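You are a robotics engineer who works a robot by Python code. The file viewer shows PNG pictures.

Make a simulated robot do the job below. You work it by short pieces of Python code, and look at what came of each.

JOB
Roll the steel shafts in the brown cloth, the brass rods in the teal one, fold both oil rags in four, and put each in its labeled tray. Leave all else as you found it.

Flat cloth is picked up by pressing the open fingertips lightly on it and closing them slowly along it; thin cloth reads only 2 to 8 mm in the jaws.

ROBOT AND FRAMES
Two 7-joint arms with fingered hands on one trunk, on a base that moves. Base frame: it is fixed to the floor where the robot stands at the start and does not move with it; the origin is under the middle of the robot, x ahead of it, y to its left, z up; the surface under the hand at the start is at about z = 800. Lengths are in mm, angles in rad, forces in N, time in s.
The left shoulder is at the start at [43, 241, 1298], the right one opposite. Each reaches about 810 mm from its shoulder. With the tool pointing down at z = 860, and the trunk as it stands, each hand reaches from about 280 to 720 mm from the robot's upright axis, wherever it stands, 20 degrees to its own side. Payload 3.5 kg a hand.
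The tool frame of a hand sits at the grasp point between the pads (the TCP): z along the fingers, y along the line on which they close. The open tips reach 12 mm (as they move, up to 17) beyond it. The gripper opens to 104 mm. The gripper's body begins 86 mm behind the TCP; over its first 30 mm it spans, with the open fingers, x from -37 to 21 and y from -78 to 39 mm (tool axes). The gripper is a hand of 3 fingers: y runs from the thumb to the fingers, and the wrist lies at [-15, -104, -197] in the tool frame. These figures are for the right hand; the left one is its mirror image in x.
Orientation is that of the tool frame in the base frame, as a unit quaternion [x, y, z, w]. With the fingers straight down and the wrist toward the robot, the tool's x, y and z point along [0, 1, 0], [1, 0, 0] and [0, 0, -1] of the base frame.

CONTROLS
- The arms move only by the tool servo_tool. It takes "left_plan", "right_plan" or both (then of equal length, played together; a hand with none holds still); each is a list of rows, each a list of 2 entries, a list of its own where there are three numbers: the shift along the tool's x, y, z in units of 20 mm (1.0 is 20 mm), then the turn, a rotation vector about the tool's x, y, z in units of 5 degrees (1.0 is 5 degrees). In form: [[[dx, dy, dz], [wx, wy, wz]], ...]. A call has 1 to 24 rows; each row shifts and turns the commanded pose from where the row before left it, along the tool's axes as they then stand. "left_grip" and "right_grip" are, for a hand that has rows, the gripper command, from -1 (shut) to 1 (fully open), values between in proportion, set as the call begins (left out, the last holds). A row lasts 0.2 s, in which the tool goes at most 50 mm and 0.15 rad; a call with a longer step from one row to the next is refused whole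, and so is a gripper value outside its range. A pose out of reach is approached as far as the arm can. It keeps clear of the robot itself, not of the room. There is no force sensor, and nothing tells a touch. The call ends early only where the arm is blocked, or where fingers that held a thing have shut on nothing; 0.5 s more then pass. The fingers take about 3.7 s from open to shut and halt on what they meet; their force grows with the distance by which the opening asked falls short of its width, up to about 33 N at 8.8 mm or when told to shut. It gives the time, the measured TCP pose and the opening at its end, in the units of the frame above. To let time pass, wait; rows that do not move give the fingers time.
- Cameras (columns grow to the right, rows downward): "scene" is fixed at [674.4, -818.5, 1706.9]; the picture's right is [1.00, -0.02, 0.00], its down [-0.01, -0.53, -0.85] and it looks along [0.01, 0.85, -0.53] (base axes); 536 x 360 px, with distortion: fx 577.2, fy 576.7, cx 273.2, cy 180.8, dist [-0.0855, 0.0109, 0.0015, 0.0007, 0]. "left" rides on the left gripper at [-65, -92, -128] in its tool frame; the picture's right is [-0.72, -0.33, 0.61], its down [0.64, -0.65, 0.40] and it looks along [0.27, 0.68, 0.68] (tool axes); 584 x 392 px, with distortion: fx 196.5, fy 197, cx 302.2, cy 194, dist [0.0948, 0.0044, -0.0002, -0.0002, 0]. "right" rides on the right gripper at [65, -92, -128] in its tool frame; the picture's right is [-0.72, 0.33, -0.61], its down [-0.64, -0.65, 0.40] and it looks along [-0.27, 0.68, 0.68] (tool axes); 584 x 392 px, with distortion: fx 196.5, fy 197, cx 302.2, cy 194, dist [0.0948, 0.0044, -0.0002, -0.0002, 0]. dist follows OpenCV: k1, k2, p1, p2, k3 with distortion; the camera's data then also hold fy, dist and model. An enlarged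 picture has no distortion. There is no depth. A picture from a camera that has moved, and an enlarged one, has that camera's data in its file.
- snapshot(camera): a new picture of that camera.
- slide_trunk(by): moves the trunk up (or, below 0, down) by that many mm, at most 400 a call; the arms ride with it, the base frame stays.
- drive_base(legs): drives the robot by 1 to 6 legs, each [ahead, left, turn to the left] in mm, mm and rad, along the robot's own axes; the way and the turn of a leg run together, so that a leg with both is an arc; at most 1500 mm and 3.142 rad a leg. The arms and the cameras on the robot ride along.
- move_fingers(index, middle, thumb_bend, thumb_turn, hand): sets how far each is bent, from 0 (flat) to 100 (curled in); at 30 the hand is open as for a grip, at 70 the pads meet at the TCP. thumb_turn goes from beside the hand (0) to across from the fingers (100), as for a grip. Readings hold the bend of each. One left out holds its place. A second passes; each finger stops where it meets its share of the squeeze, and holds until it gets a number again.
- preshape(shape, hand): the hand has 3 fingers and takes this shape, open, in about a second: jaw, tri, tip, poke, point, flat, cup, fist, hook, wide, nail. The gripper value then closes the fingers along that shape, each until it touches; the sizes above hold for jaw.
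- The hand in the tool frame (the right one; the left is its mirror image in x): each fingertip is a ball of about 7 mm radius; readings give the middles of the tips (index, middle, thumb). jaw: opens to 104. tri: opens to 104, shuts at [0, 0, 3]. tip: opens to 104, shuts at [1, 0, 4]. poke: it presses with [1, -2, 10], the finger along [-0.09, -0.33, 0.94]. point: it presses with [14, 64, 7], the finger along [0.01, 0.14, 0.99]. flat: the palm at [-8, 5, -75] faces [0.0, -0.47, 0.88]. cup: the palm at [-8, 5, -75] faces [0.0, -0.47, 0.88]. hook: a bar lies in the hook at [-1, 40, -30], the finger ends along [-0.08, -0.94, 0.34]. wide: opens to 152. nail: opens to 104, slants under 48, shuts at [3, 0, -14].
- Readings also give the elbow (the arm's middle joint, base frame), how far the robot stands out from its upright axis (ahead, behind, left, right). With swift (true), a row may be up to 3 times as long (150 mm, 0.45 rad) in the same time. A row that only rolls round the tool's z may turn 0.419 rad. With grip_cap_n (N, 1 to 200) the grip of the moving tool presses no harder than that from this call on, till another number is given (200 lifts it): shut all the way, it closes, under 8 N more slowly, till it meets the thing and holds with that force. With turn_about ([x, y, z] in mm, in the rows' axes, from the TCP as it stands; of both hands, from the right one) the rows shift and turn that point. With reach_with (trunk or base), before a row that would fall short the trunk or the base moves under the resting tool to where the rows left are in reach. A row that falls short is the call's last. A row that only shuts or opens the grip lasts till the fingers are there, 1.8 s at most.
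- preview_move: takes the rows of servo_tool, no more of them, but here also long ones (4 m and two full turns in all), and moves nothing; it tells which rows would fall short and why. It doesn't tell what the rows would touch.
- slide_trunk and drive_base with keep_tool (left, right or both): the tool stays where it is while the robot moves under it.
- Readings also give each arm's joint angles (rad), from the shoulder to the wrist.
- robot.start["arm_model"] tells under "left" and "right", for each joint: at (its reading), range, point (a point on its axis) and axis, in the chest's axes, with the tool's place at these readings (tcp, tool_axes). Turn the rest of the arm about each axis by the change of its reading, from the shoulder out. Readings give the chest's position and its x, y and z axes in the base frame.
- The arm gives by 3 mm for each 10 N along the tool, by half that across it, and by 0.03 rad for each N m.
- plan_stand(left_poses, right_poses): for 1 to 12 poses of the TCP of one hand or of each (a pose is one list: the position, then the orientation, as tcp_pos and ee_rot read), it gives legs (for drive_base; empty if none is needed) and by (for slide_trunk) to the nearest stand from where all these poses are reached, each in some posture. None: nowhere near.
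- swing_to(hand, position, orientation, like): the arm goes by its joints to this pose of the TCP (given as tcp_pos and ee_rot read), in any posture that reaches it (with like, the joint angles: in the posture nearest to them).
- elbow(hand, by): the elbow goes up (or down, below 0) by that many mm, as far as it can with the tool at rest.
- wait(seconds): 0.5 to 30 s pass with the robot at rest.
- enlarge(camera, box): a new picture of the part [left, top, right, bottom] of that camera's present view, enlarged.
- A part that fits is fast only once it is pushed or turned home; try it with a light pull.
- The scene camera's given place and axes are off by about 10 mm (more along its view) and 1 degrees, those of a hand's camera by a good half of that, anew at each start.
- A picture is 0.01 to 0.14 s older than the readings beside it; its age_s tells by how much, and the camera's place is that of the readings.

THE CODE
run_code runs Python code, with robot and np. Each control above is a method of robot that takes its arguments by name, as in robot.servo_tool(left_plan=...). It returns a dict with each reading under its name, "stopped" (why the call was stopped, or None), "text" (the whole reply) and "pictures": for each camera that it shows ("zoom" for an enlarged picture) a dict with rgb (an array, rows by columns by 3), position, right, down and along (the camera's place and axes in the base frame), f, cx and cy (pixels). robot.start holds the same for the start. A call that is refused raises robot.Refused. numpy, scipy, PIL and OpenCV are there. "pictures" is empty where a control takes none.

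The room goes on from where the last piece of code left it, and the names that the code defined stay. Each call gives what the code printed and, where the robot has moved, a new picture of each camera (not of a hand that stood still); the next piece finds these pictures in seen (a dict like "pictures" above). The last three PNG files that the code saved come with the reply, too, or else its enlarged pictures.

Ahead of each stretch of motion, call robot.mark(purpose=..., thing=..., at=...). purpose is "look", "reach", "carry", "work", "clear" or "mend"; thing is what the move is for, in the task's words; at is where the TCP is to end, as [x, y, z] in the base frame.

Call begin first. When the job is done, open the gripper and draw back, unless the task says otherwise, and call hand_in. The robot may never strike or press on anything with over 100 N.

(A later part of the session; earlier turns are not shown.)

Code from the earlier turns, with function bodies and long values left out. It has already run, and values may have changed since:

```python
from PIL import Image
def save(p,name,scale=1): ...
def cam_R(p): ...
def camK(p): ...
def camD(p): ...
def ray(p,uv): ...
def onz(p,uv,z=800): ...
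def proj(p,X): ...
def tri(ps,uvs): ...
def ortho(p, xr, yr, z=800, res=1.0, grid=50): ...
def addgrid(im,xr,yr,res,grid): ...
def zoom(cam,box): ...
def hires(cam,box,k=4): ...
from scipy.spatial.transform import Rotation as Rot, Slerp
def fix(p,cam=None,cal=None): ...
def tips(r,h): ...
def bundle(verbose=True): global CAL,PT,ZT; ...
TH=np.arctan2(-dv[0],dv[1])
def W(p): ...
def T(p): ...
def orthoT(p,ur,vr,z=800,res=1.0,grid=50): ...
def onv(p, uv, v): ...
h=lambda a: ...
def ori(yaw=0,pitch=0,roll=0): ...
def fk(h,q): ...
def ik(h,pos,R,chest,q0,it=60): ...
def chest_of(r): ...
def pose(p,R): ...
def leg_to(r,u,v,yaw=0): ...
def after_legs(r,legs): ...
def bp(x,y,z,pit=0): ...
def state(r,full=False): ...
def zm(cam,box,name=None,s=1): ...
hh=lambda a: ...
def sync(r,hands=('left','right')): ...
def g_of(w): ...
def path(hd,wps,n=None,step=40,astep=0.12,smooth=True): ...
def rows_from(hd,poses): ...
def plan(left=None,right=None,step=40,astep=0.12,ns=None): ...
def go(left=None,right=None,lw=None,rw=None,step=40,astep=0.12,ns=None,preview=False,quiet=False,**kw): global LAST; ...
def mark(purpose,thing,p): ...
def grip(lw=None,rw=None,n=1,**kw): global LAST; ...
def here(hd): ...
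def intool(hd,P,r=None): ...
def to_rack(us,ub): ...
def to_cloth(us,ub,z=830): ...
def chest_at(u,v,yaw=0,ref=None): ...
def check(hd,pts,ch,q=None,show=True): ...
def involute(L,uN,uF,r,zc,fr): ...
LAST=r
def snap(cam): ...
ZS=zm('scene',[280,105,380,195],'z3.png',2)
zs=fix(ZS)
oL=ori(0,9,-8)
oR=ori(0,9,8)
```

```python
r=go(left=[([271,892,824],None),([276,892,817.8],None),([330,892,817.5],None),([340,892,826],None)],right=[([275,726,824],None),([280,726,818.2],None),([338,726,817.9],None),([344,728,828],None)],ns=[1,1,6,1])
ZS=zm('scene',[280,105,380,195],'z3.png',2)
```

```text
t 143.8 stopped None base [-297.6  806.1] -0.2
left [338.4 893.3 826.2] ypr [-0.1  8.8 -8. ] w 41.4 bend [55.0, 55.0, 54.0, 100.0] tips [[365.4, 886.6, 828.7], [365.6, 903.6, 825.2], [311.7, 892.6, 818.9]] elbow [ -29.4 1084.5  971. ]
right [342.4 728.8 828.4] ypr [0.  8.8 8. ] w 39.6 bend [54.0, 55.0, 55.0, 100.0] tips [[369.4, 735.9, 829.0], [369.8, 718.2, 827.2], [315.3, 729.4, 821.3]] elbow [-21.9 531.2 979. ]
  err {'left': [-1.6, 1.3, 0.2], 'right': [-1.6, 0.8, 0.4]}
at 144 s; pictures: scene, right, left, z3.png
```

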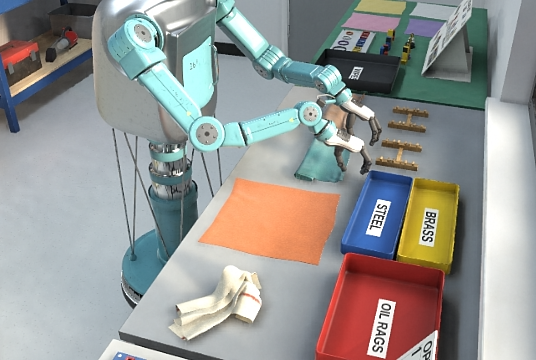

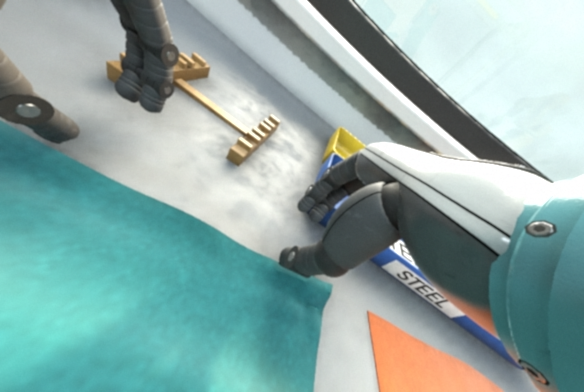

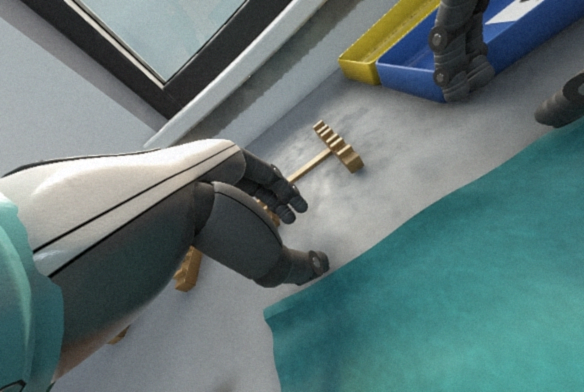

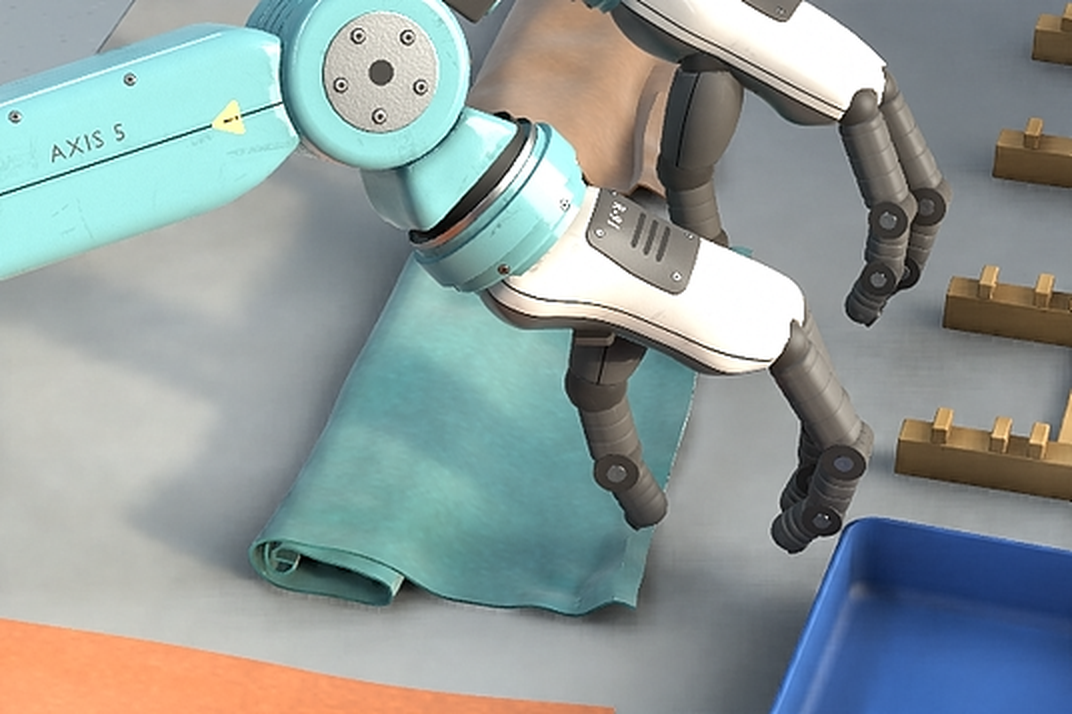

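```python
zs=fix(ZS); print('pack',T(onz(zs,[(248,555),(402,585),(330,420),(410,255)],810)))
oL=ori(0,0,-9);oR=ori(0,0,9)
mark('work','roll the brass rods in the teal cloth',[198,884,824])
r=go(left=[([318,889,848],ori(0,6,-9)),([266,884,846],oL),([260,884,833],None),([259,884,824],None),([199,884,823.5],None)],right=[([320,731,850],ori(0,6,9)),([266,734,846],oR),([260,734,833],None),([259,734,824],None),([199,734,823.5],None)],ns=[2,2,1,2,10])
ZS=zm('scene',[270,90,370,195],'z3.png',2)
ZS1=zm('scene',[283,160,333,192],'z2.png',2)
```

```text
pack [[182.3 666.9 810. ]
 [240.6 664.5 810. ]
 [185.4 768.  810. ]
 [181.8 903.2 810. ]]
t 148.2 stopped None base [-297.6  806.1] -0.2
left [197.9 885.  826. ] ypr [ 0.2  0.3 -9.1] w 40.8 bend [55.0, 55.0, 55.0, 100.0] tips [[225.0, 878.5, 824.6], [224.6, 895.4, 820.7], [172.3, 884.7, 823.3]] elbow [ -95.4 1120.   934. ]
right [198.6 734.6 827. ] ypr [0.2 0.2 8.7] w 39.9 bend [54.0, 55.0, 55.0, 100.0] tips [[225.4, 741.7, 823.6], [225.5, 724.1, 821.5], [172.8, 734.1, 823.8]] elbow [-87.3 490.8 939.1]
  err {'left': [-1.1, 1.0, 2.5], 'right': [-0.4, 0.6, 3.5]}
at 149 s; pictures: scene, right, left, z3.png, z2.png
```

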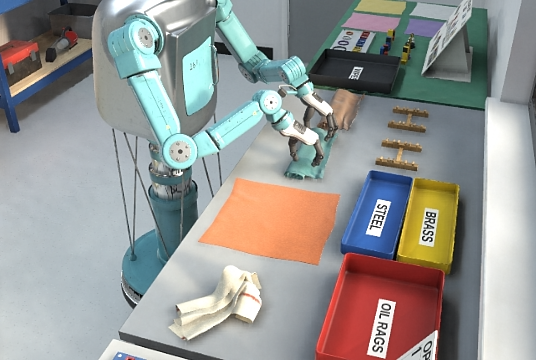

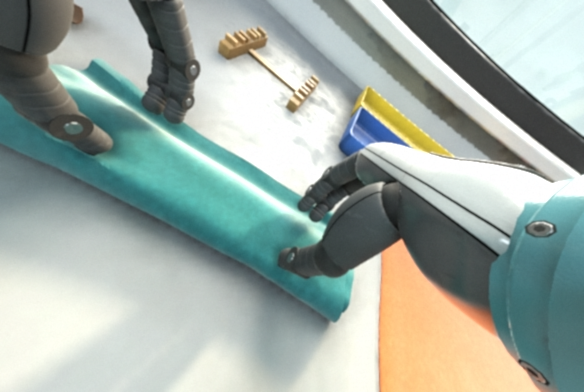

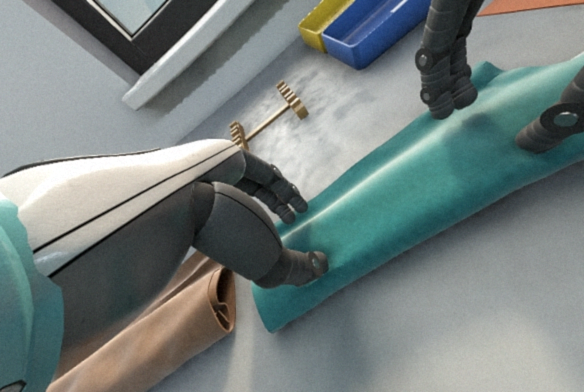

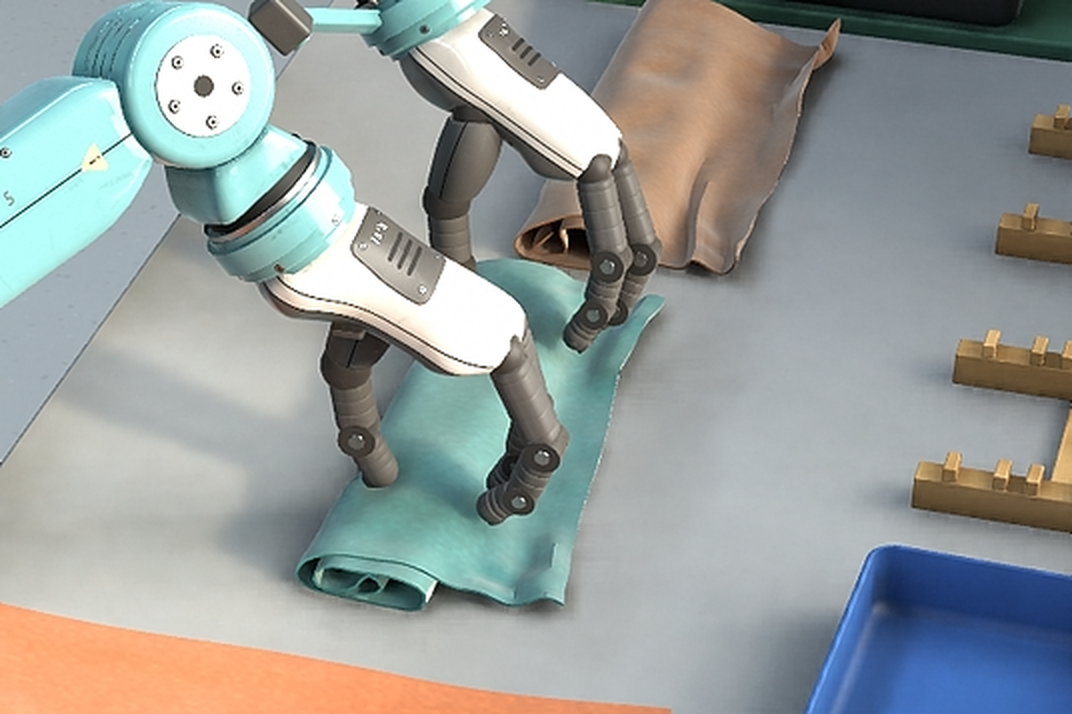

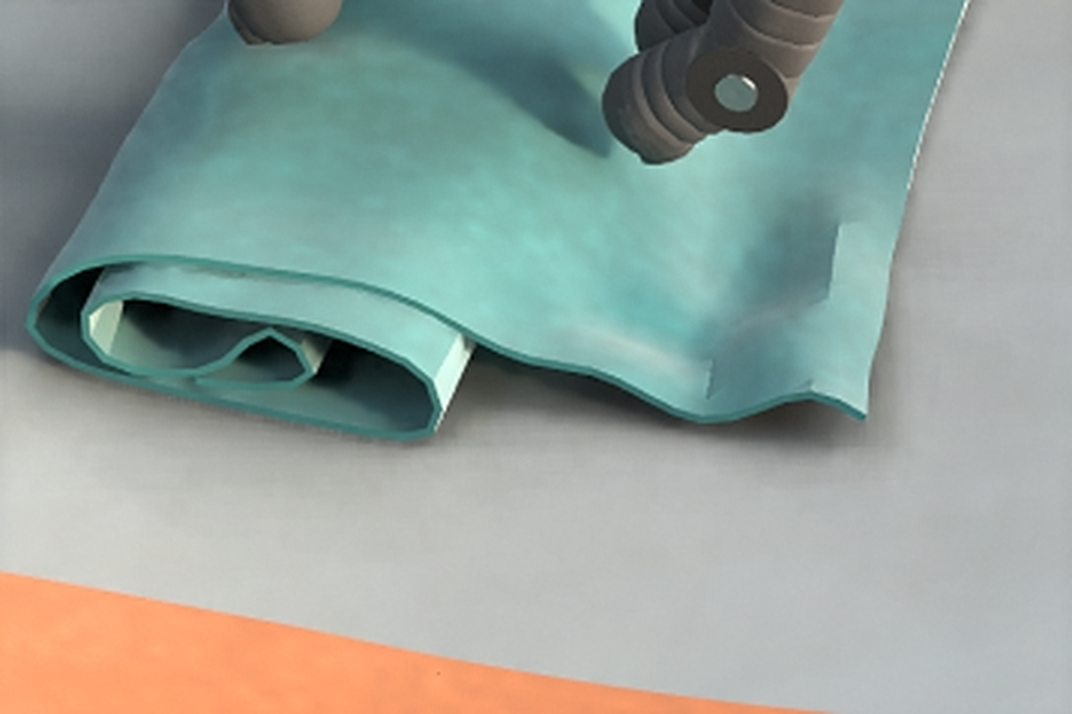

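```python
mark('clear','teal roll',[200,900,870])
r=go(left=[([199,884,842],None),([200,925,875],ori(0,0,0))],right=[([199,734,842],None),([195,690,875],ori(0,0,0))],lw=82,rw=80,ns=[1,3],quiet=True)
mark('reach','brown roll and teal roll',[192,1129.5,813])
r=robot.drive_base(legs=[leg_to(LAST,-280,970,0)]); LAST=r; sync(r)
r=go(left=[([195,1129.5,850],ori(0,0.8))],right=[([186,809,850],ori(0,0.8))],ns=[4])
zl=snap('left');zr=snap('right')
ZS=zm('scene',[270,80,380,195],'z3.png',2)
ZL=zm('left',[180,60,540,392],'z1.png',2); ZR=zm('right',[80,60,440,392],'z2.png',2)
```

```text
t 154.1 stopped None base [-279.7  962.1] -0.4
left [ 194.5 1129.4  849.5] ypr [0.1 0.5 0.2] w 78.3 bend [39.0, 39.0, 40.0, 99.0] tips [[241.6, 1122.7, 845.5], [242.3, 1140.4, 846.1], [145.4, 1128.7, 845.5]] elbow [ -93.3 1333.2  949. ]
right [186.3 810.  849.7] ypr [0.3 0.7 0.2] w 81.3 bend [39.0, 39.0, 39.0, 99.0] tips [[232.6, 815.9, 846.3], [233.3, 798.8, 845.7], [138.0, 809.8, 846.5]] elbow [-89.7 590.4 952.9]
  err {'left': [-0.5, -0.1, -0.5], 'right': [0.3, 1.0, -0.3]}
at 154 s; pictures: scene, right, left, z3.png, z1.png, z2.png
```

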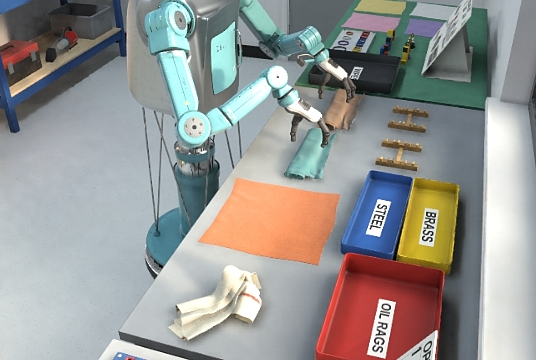

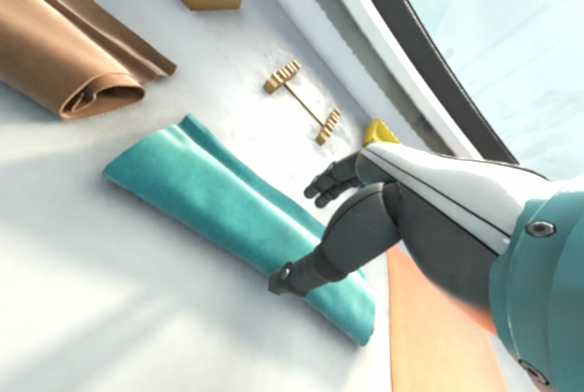

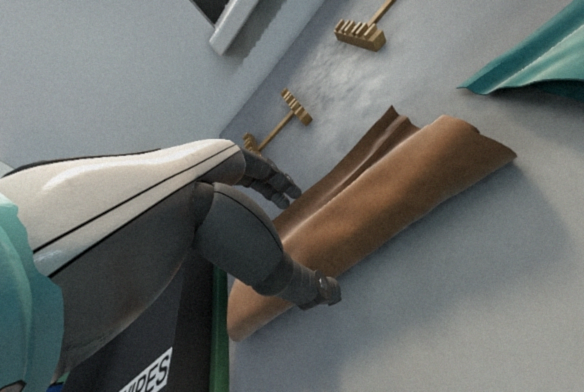

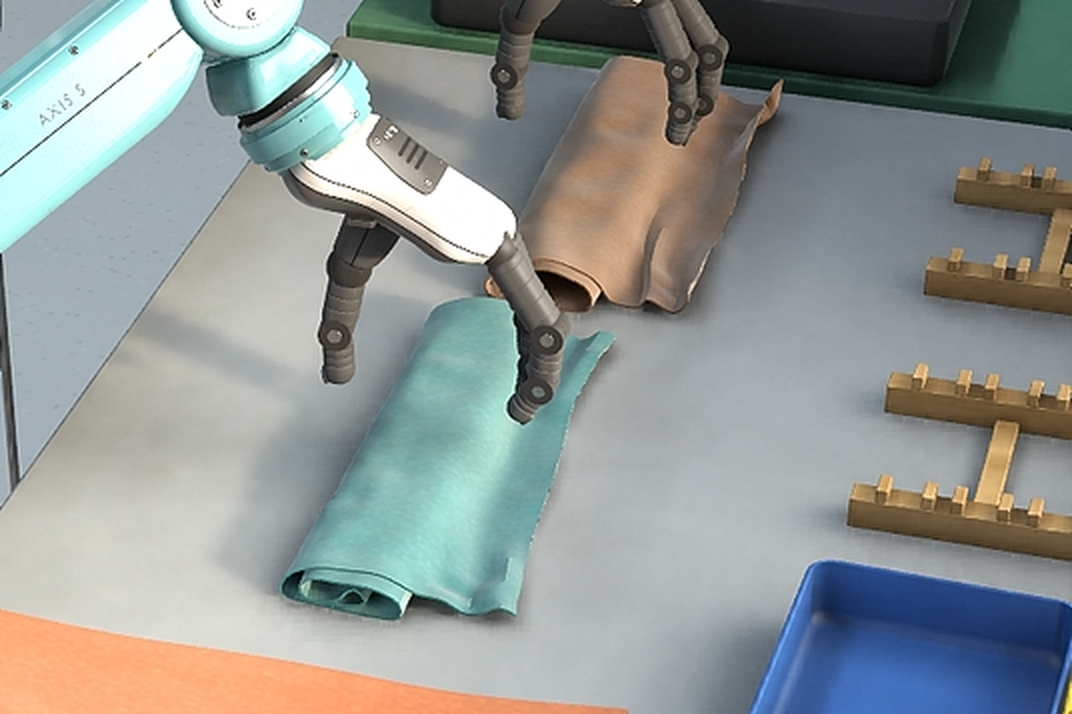

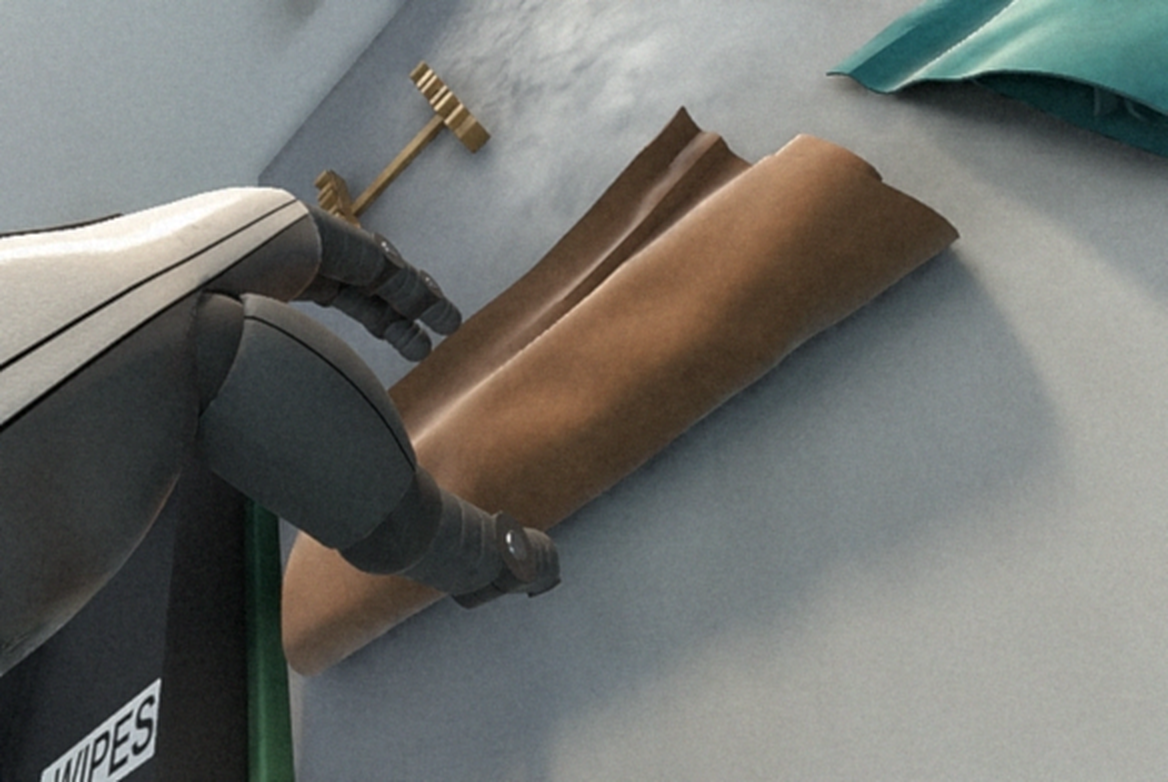

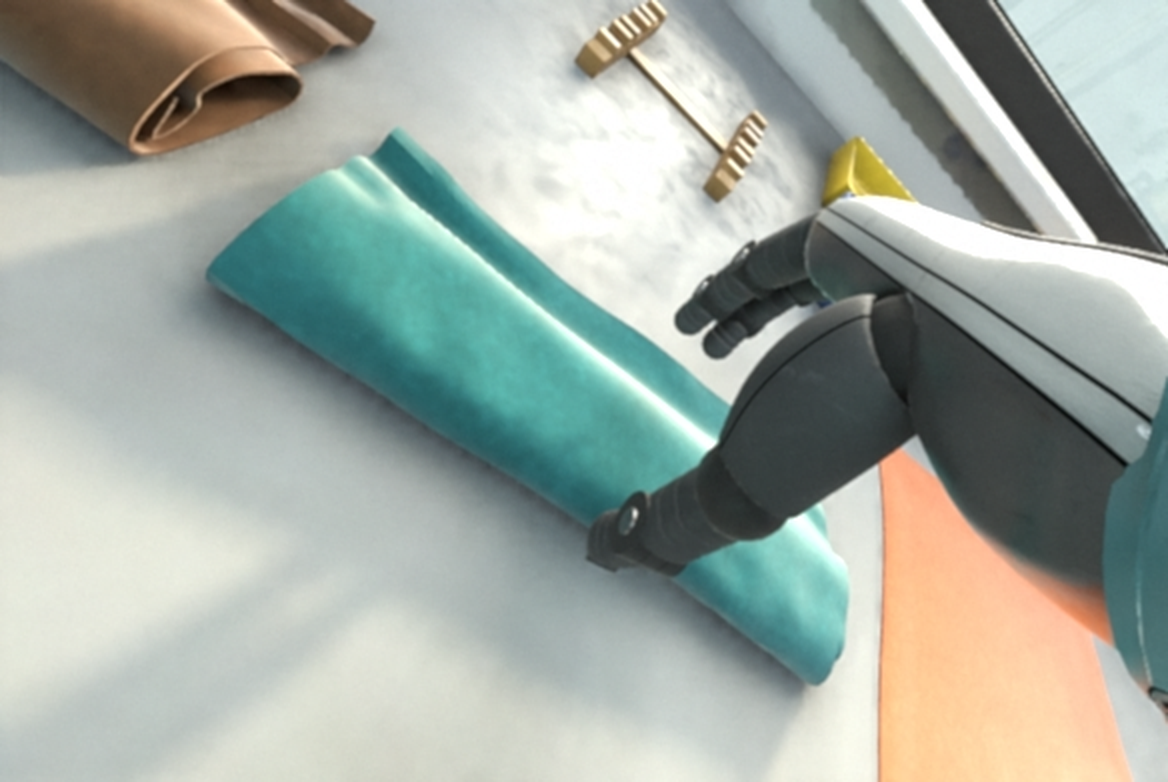

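```python
zs=fix(ZS);zl=fix(ZL);zr=fix(ZR)
print('brown near',T(onz(zl,[(958,238),(790,352),(690,425),(560,520),(400,622),(310,675)],807)))
print('brown far (right end)',T(onz(zs,[(600,297)],809)),T(onz(zr,[(301,88),(131,140)],809)))
print('teal near',T(onz(zr,[(207,275),(340,372),(480,458),(580,522),(690,592),(812,686)],807)))
print('teal far',T(onz(zs,[(409,603),(281,587)],809)))
Image.fromarray(np.hstack([orthoT(zl,(120,320),(960,1300),815,0.5,grid=20),orthoT(zr,(120,320),(640,980),815,0.5,grid=20)])).save('o1.png')
def chest_model(u,v,yaw,dz):
    Rn=Rot.from_euler('z',TH+np.radians(yaw)).as_matrix()
    return W([u,v,0])+Rn@np.array([22-0.23*dz,0,1299+dz]), Rn@Rot.from_euler('y',3.73-0.0387*dz,degrees=True).as_matrix()
for (u,v,yaw,dz) in ((-200,780,0,-200),(-200,780,0,-230),(-205,770,20,-100),(-205,760,25,-100),(-205,760,25,-140)):
    print(u,v,yaw,dz); check('right',[([525,551,860],ori(0,0)),([571,551,812],ori(0,3))],chest_model(u,v,yaw,dz))
print(); check('left',[([390,551,860],ori(0,0)),([438,551,812],ori(0,0))],chest_model(-225,420,0,-100))
```

```text
brown near [[ 168.4  989.3  807. ]
 [ 169.  1040.4  807. ]
 [ 168.  1077.3  807. ]
 [ 166.5 1132.8  807. ]
 [ 169.2 1214.5  807. ]
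 [ 172.6 1271.   807. ]]
brown far (right end) [[232.1 988.7 809. ]] [[225.6 983.5 809. ]
 [169.6 987.2 809. ]]
teal near [[150.5 945.6 807. ]
 [148.8 901.2 807. ]
 [151.  850.  807. ]
 [152.2 806.4 807. ]
 [153.8 750.5 807. ]
 [150.  674.9 807. ]]
teal far [[214.7 667.1 809. ]
 [154.3 662.2 809. ]]
-200 780 0 -200
right [525, 551, 860] err 0.1 0.0 [1.3, 0.3, -0.59, 1.02, 0.5, -1.3, 0.32] elbow [160.0, 467.0, 983.0]
right [571, 551, 812] err 0.3 0.0 [1.41, 0.15, -0.6, 0.51, 0.49, -0.94, 0.18] elbow [177.0, 511.0, 1011.0]
-200 780 0 -230
right [525, 551, 860] err 0.1 0.0 [1.35, 0.31, -0.57, 1.09, 0.51, -1.39, 0.33] elbow [168.0, 462.0, 961.0]
right [571, 551, 812] err 0.0 0.0 [1.41, 0.2, -0.59, 0.69, 0.48, -1.07, 0.23] elbow [181.0, 496.0, 975.0]
-205 770 20 -100
right [525, 551, 860] err 0.0 0.0 [0.81, 0.74, -0.42, 1.26, 0.56, -1.14, 0.47] elbow [159.0, 439.0, 1032.0]
right [571, 551, 812] err 0.0 0.0 [0.93, 0.59, -0.47, 0.83, 0.53, -0.86, 0.33] elbow [183.0, 487.0, 1036.0]
-205 760 25 -100
right [525, 551, 860] err 0.0 0.0 [0.67, 0.86, -0.35, 1.36, 0.59, -1.15, 0.55] elbow [166.0, 423.0, 1035.0]
right [571, 551, 812] err 0.0 0.0 [0.8, 0.72, -0.4, 0.99, 0.54, -0.9, 0.42] elbow [186.0, 467.0, 1028.0]
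-205 760 25 -140
right [525, 551, 860] err 0.0 0.0 [0.71, 0.91, -0.3, 1.47, 0.63, -1.26, 0.56] elbow [174.0, 414.0, 1006.0]
right [571, 551, 812] err 0.2 0.0 [0.8, 0.78, -0.36, 1.16, 0.56, -1.03, 0.45] elbow [189.0, 451.0, 995.0]

left [390, 551, 860] err 0.0 0.0 [0.87, 0.24, -0.67, 1.43, 0.25, -1.36, 0.61] elbow [57.0, 714.0, 992.0]
left [438, 551, 812] err 0.0 0.0 [0.97, 0.13, -0.68, 1.0, 0.25, -1.08, 0.55] elbow [78.0, 681.0, 1011.0]
at 154 s; pictures: o1.png
```

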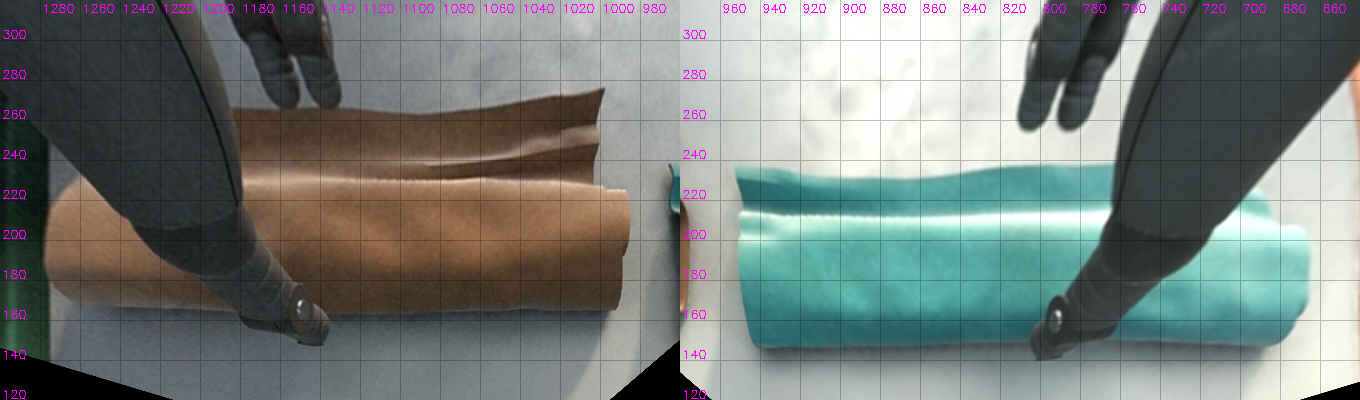

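```python
sync(LAST)
r=go(left=[([199.5,1129.5,826],ori(0,0.8,0)),([199.5,1129.5,812.8],None)],right=[([183,809,826],ori(0,0.8,0)),([183,809,812.5],None)],ns=[1,2])
r=grip(0,0,n=1,grip_cap_n=30)
print(r['left_fingertips'],r['right_fingertips'])
ZS=zm('scene',[270,80,380,195],'z3.png',2)
ZL=zm('left',[200,100,460,340],'z1.png',2); ZR=zm('right',[150,100,410,340],'z2.png',2)
```

```text
t 155.2 stopped None base [-279.7  962.1] -0.4
left [ 199.5 1128.8  813.2] ypr [ 0.1  1.  -0.2] w 78.3 bend [39.0, 39.0, 40.0, 99.0] tips [[247.7, 1122.8, 809.8], [247.2, 1139.7, 810.1], [150.4, 1128.1, 808.8]] elbow [-106.3 1330.9  943. ]
right [182.7 808.5 812.7] ypr [-0.2  0.9 -0.2] w 81.6 bend [39.0, 39.0, 39.0, 99.0] tips [[229.1, 813.9, 809.4], [229.6, 796.8, 808.9], [134.4, 808.7, 809.4]] elbow [-105.5  590.3  946. ]
  err {'left': [0.0, -0.7, 0.4], 'right': [-0.3, -0.5, 0.2]}
t 157.9 stopped None base [-279.7  962.1] -0.4
left [ 200.1 1128.8  814.7] ypr [-0.1  1.3 -0.2] w 40.5 bend [52.0, 52.0, 55.0, 100.0] tips [[230.7, 1122.4, 811.8], [230.3, 1139.2, 811.5], [168.8, 1128.5, 810.9]] elbow [-106.3 1330.9  943. ]
right [183.1 808.7 814.2] ypr [-0.2  1.  -0.2] w 27.0 bend [68.0, 65.0, 59.0, 100.0] tips [[196.8, 815.1, 812.4], [200.0, 797.8, 813.6], [168.2, 808.2, 813.7]] elbow [-105.5  590.3  946. ]
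[[-6.3, 30.5, 3.6], [10.5, 30.1, 3.8], [-0.3, -31.4, 3.1]] [[6.4, 13.6, 2.0], [-10.9, 16.9, 0.9], [-0.6, -14.9, 0.2]]
at 159 s; pictures: scene, right, left, z3.png, z1.png, z2.png
```

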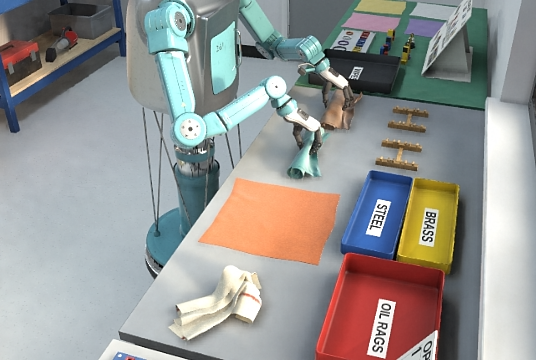

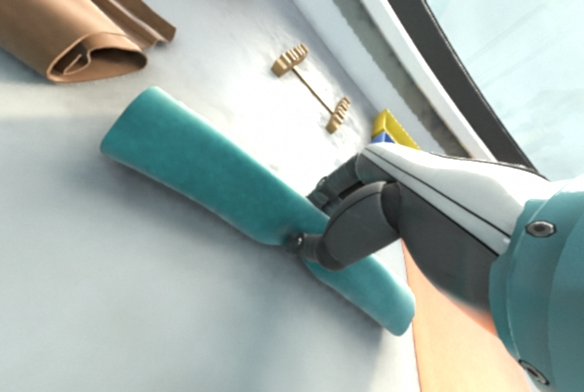

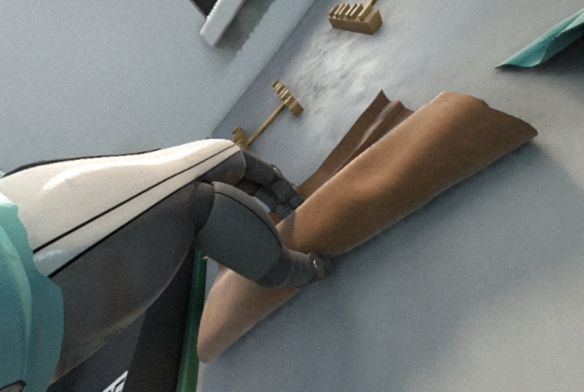

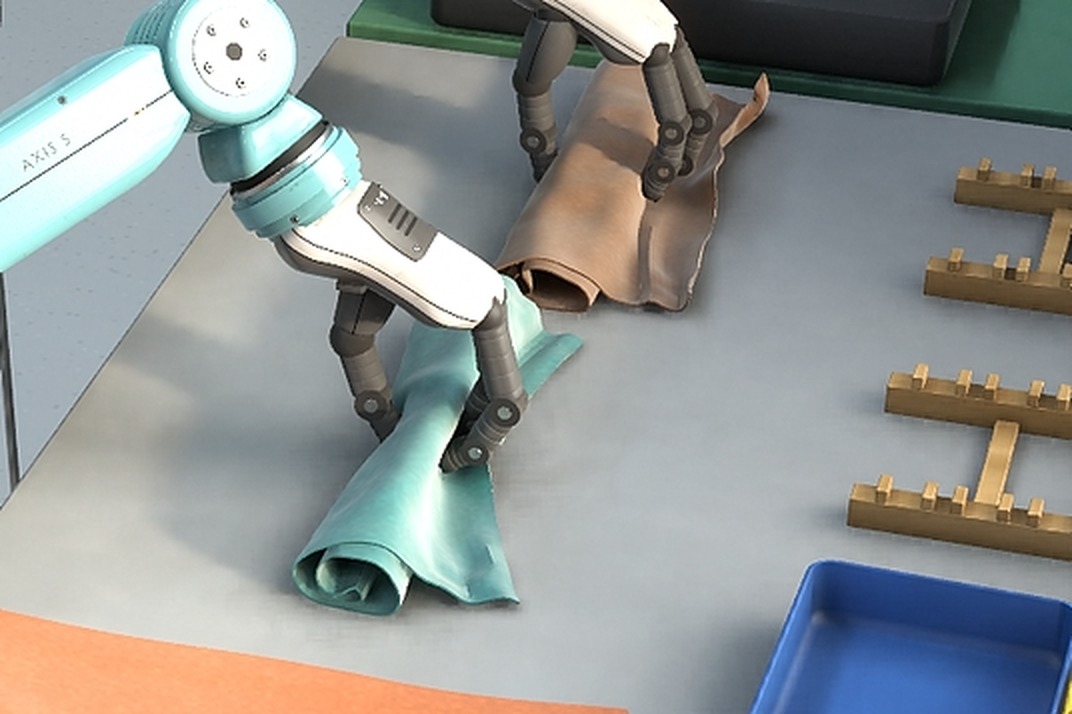

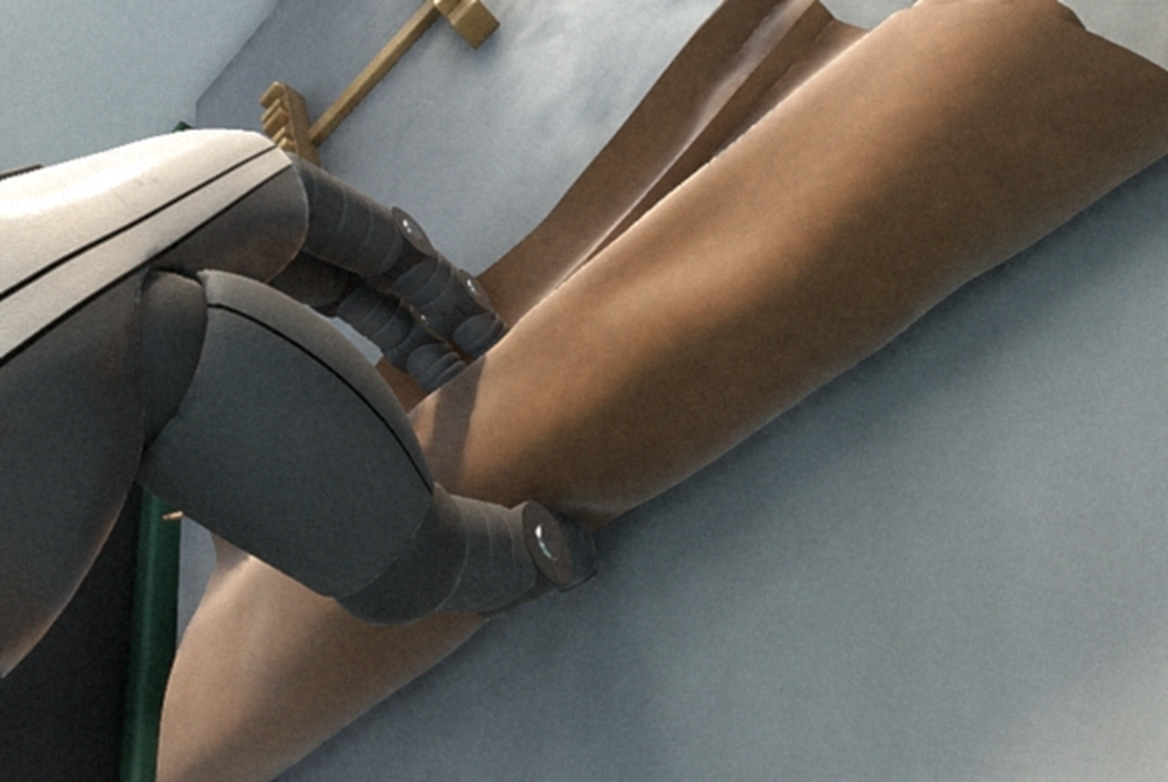

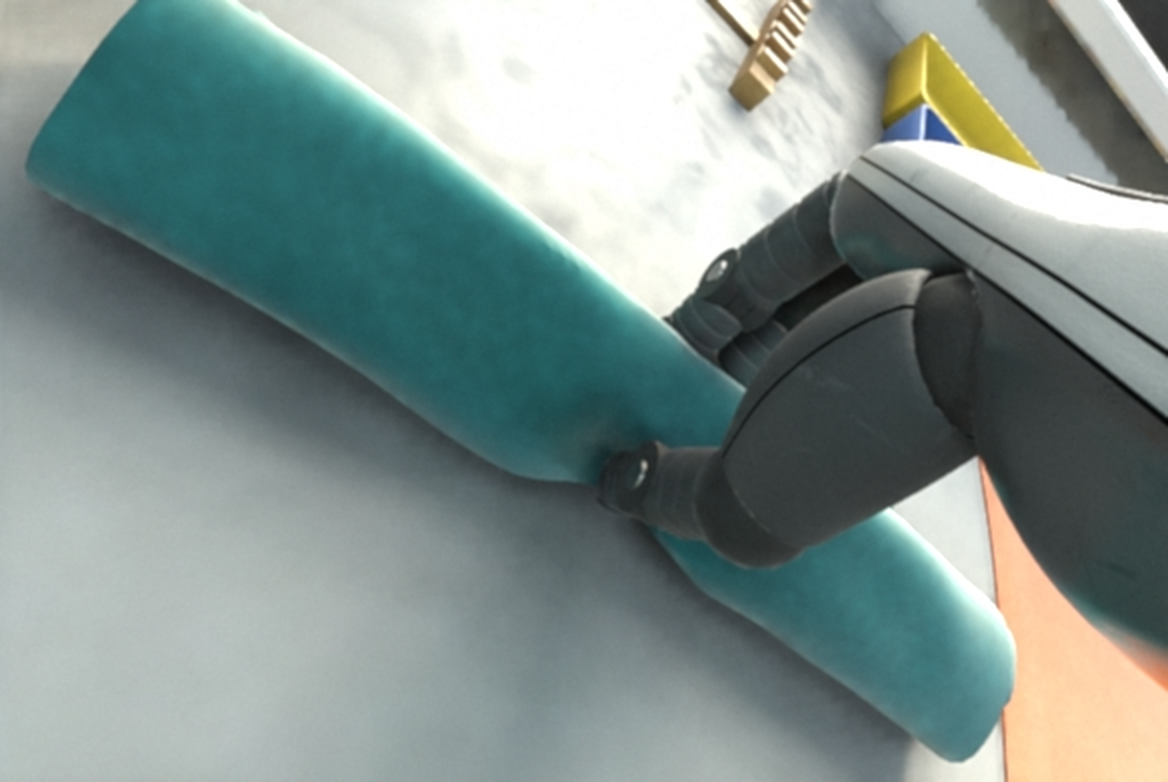

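```python
r=robot.snapshot(camera='scene'); print({k:r[k] for k in r if k.startswith('right_') or k in('t','left_fingertips','left_gripper_width')})
ZS=zm('scene',[285,135,345,190],'z3.png',2)
ZR=zm('right',[240,170,370,290],'z2.png',2)
ZL=zm('left',[470,0,584,90],'z1.png',2)
```

```text
{}
at 163 s; pictures: z3.png, z2.png, z1.png
```

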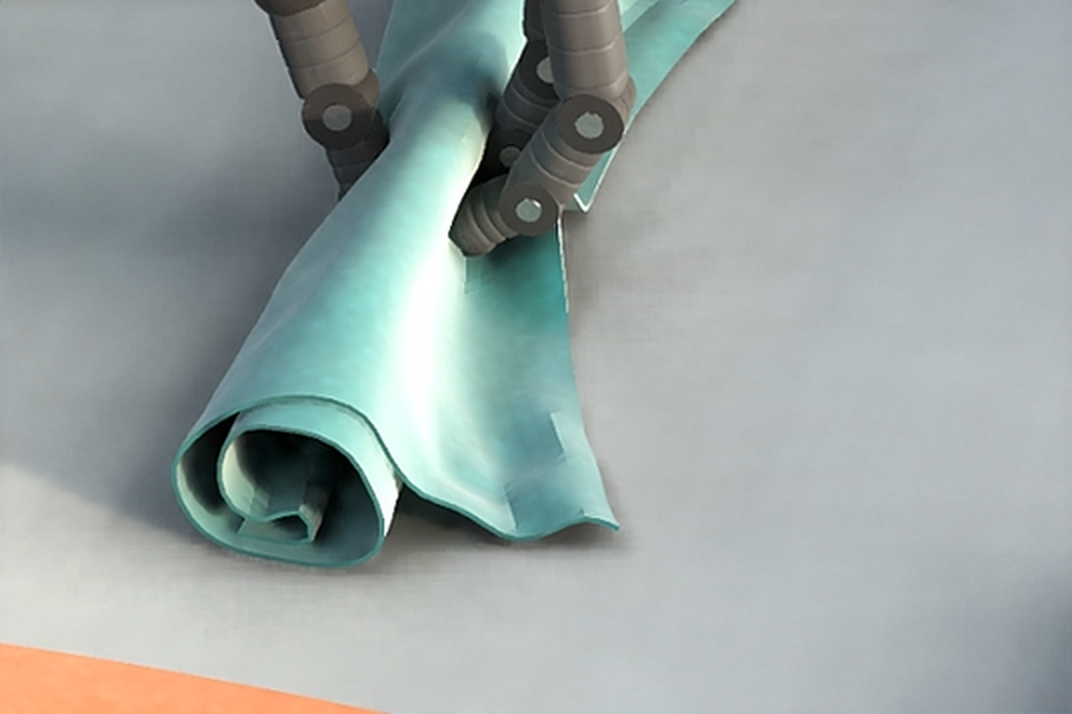

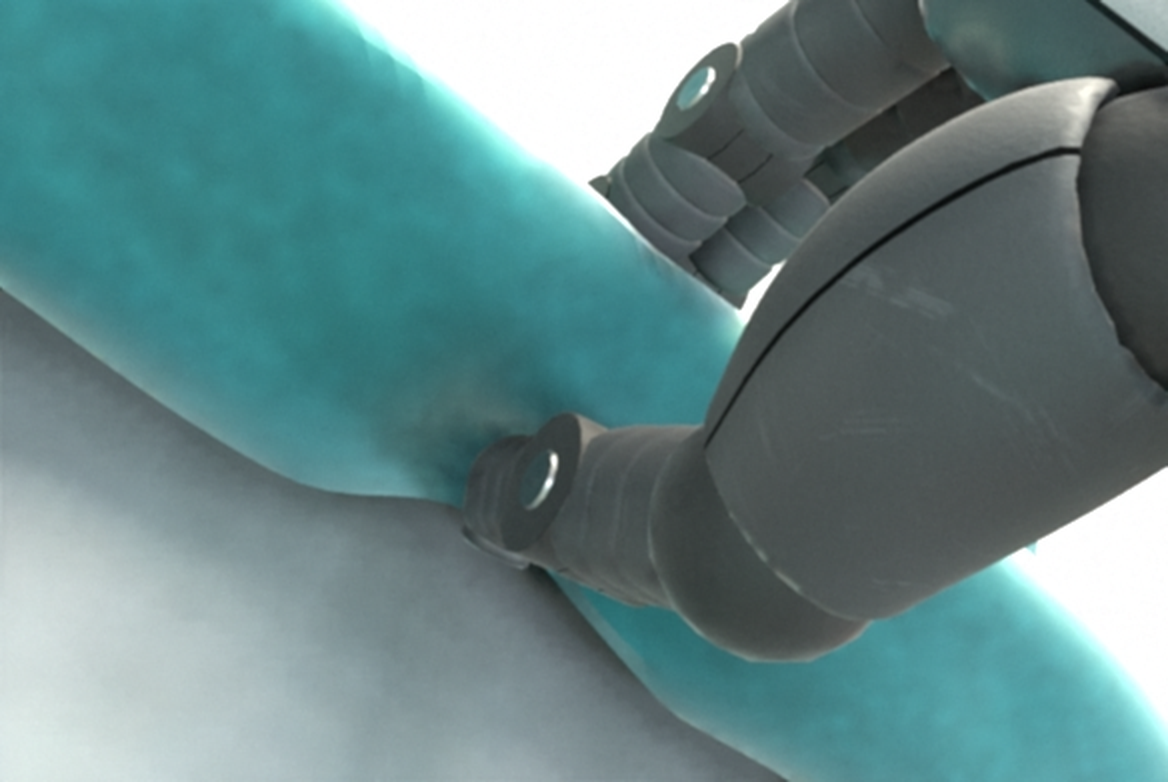

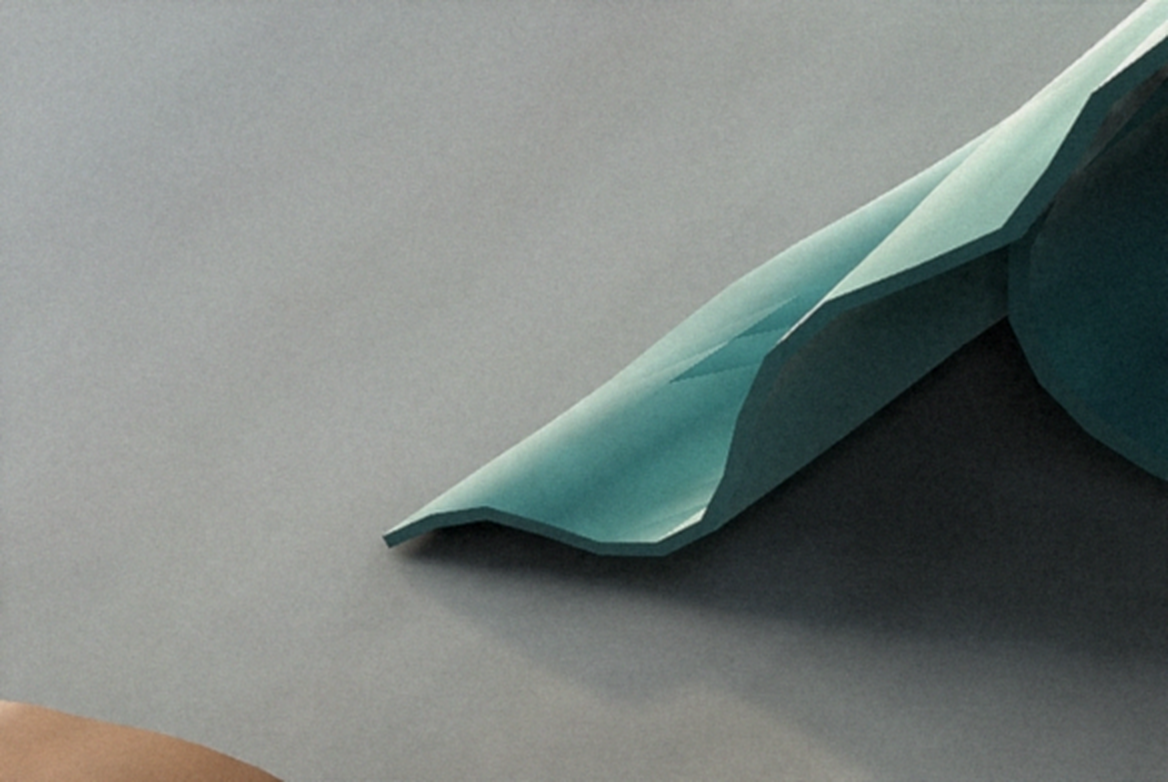

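```python
mark('carry','teal roll to the BRASS tray, brown roll to the STEEL tray',[571,551,815])
l0,r0=here('left'),here('right')
r=go(left=[(l0+[0,0,18],None)],right=[(r0+[0,0,18],None)],ns=[3])
print(r['left_fingertips'],r['right_fingertips'])
ZS=zm('scene',[270,80,380,195],'z3.png',2)
```

```text
t 164.5 stopped None base [-279.7  962.1] -0.4
left [ 200.2 1129.5  831.2] ypr [ 0.1  1.  -0.2] w 24.6 bend [70.0, 64.0, 84.0, 100.0] tips [[211.2, 1124.9, 830.5], [216.9, 1140.1, 829.1], [196.4, 1127.7, 833.5]] elbow [-100.3 1331.9  945. ]
right [182.3 808.6 829.1] ypr [-0.2  0.8 -0.3] w 8.1 bend [70.0, 67.0, 63.0, 100.0] tips [[190.2, 813.4, 824.4], [191.0, 799.0, 825.0], [168.1, 806.5, 826.7]] elbow [-100.4  590.9  948. ]
  err {'left': [0.7, -0.0, 0.4], 'right': [-0.7, -0.4, -1.4]}
[[-4.6, 11.0, 0.9], [10.6, 16.7, 2.4], [-1.8, -3.8, -2.4]] [[4.9, 7.8, 4.8], [-9.5, 8.7, 4.3], [-2.1, -14.2, 2.2]]
at 165 s; pictures: scene, right, left, z3.png
```

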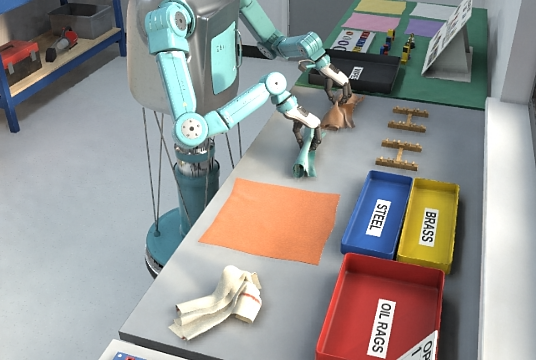

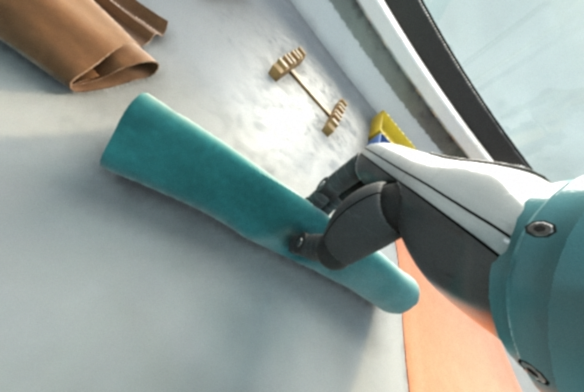

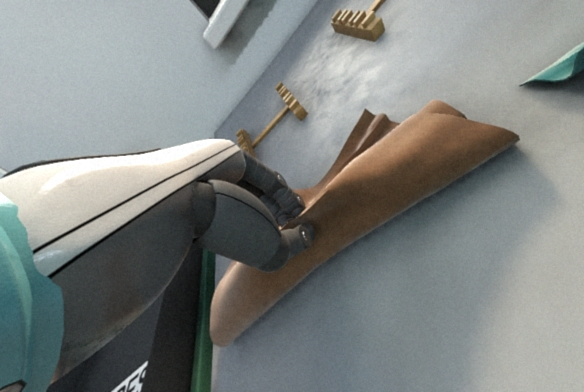

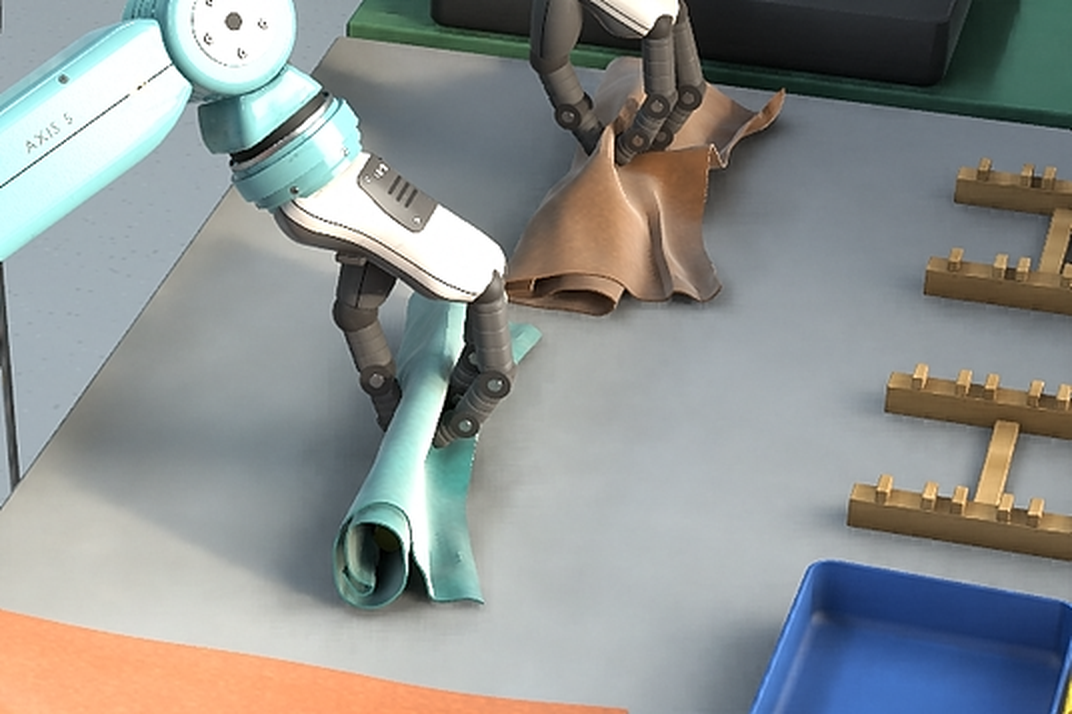

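```python
ZS=zm('scene',[288,135,338,190],'z3.png',2)
ZS2=zm('scene',[315,82,375,135],'z2.png',2)
ZR=zm('right',[0,0,440,340],'z1.png',2)
```

```text
at 168 s; pictures: z3.png, z2.png, z1.png
```

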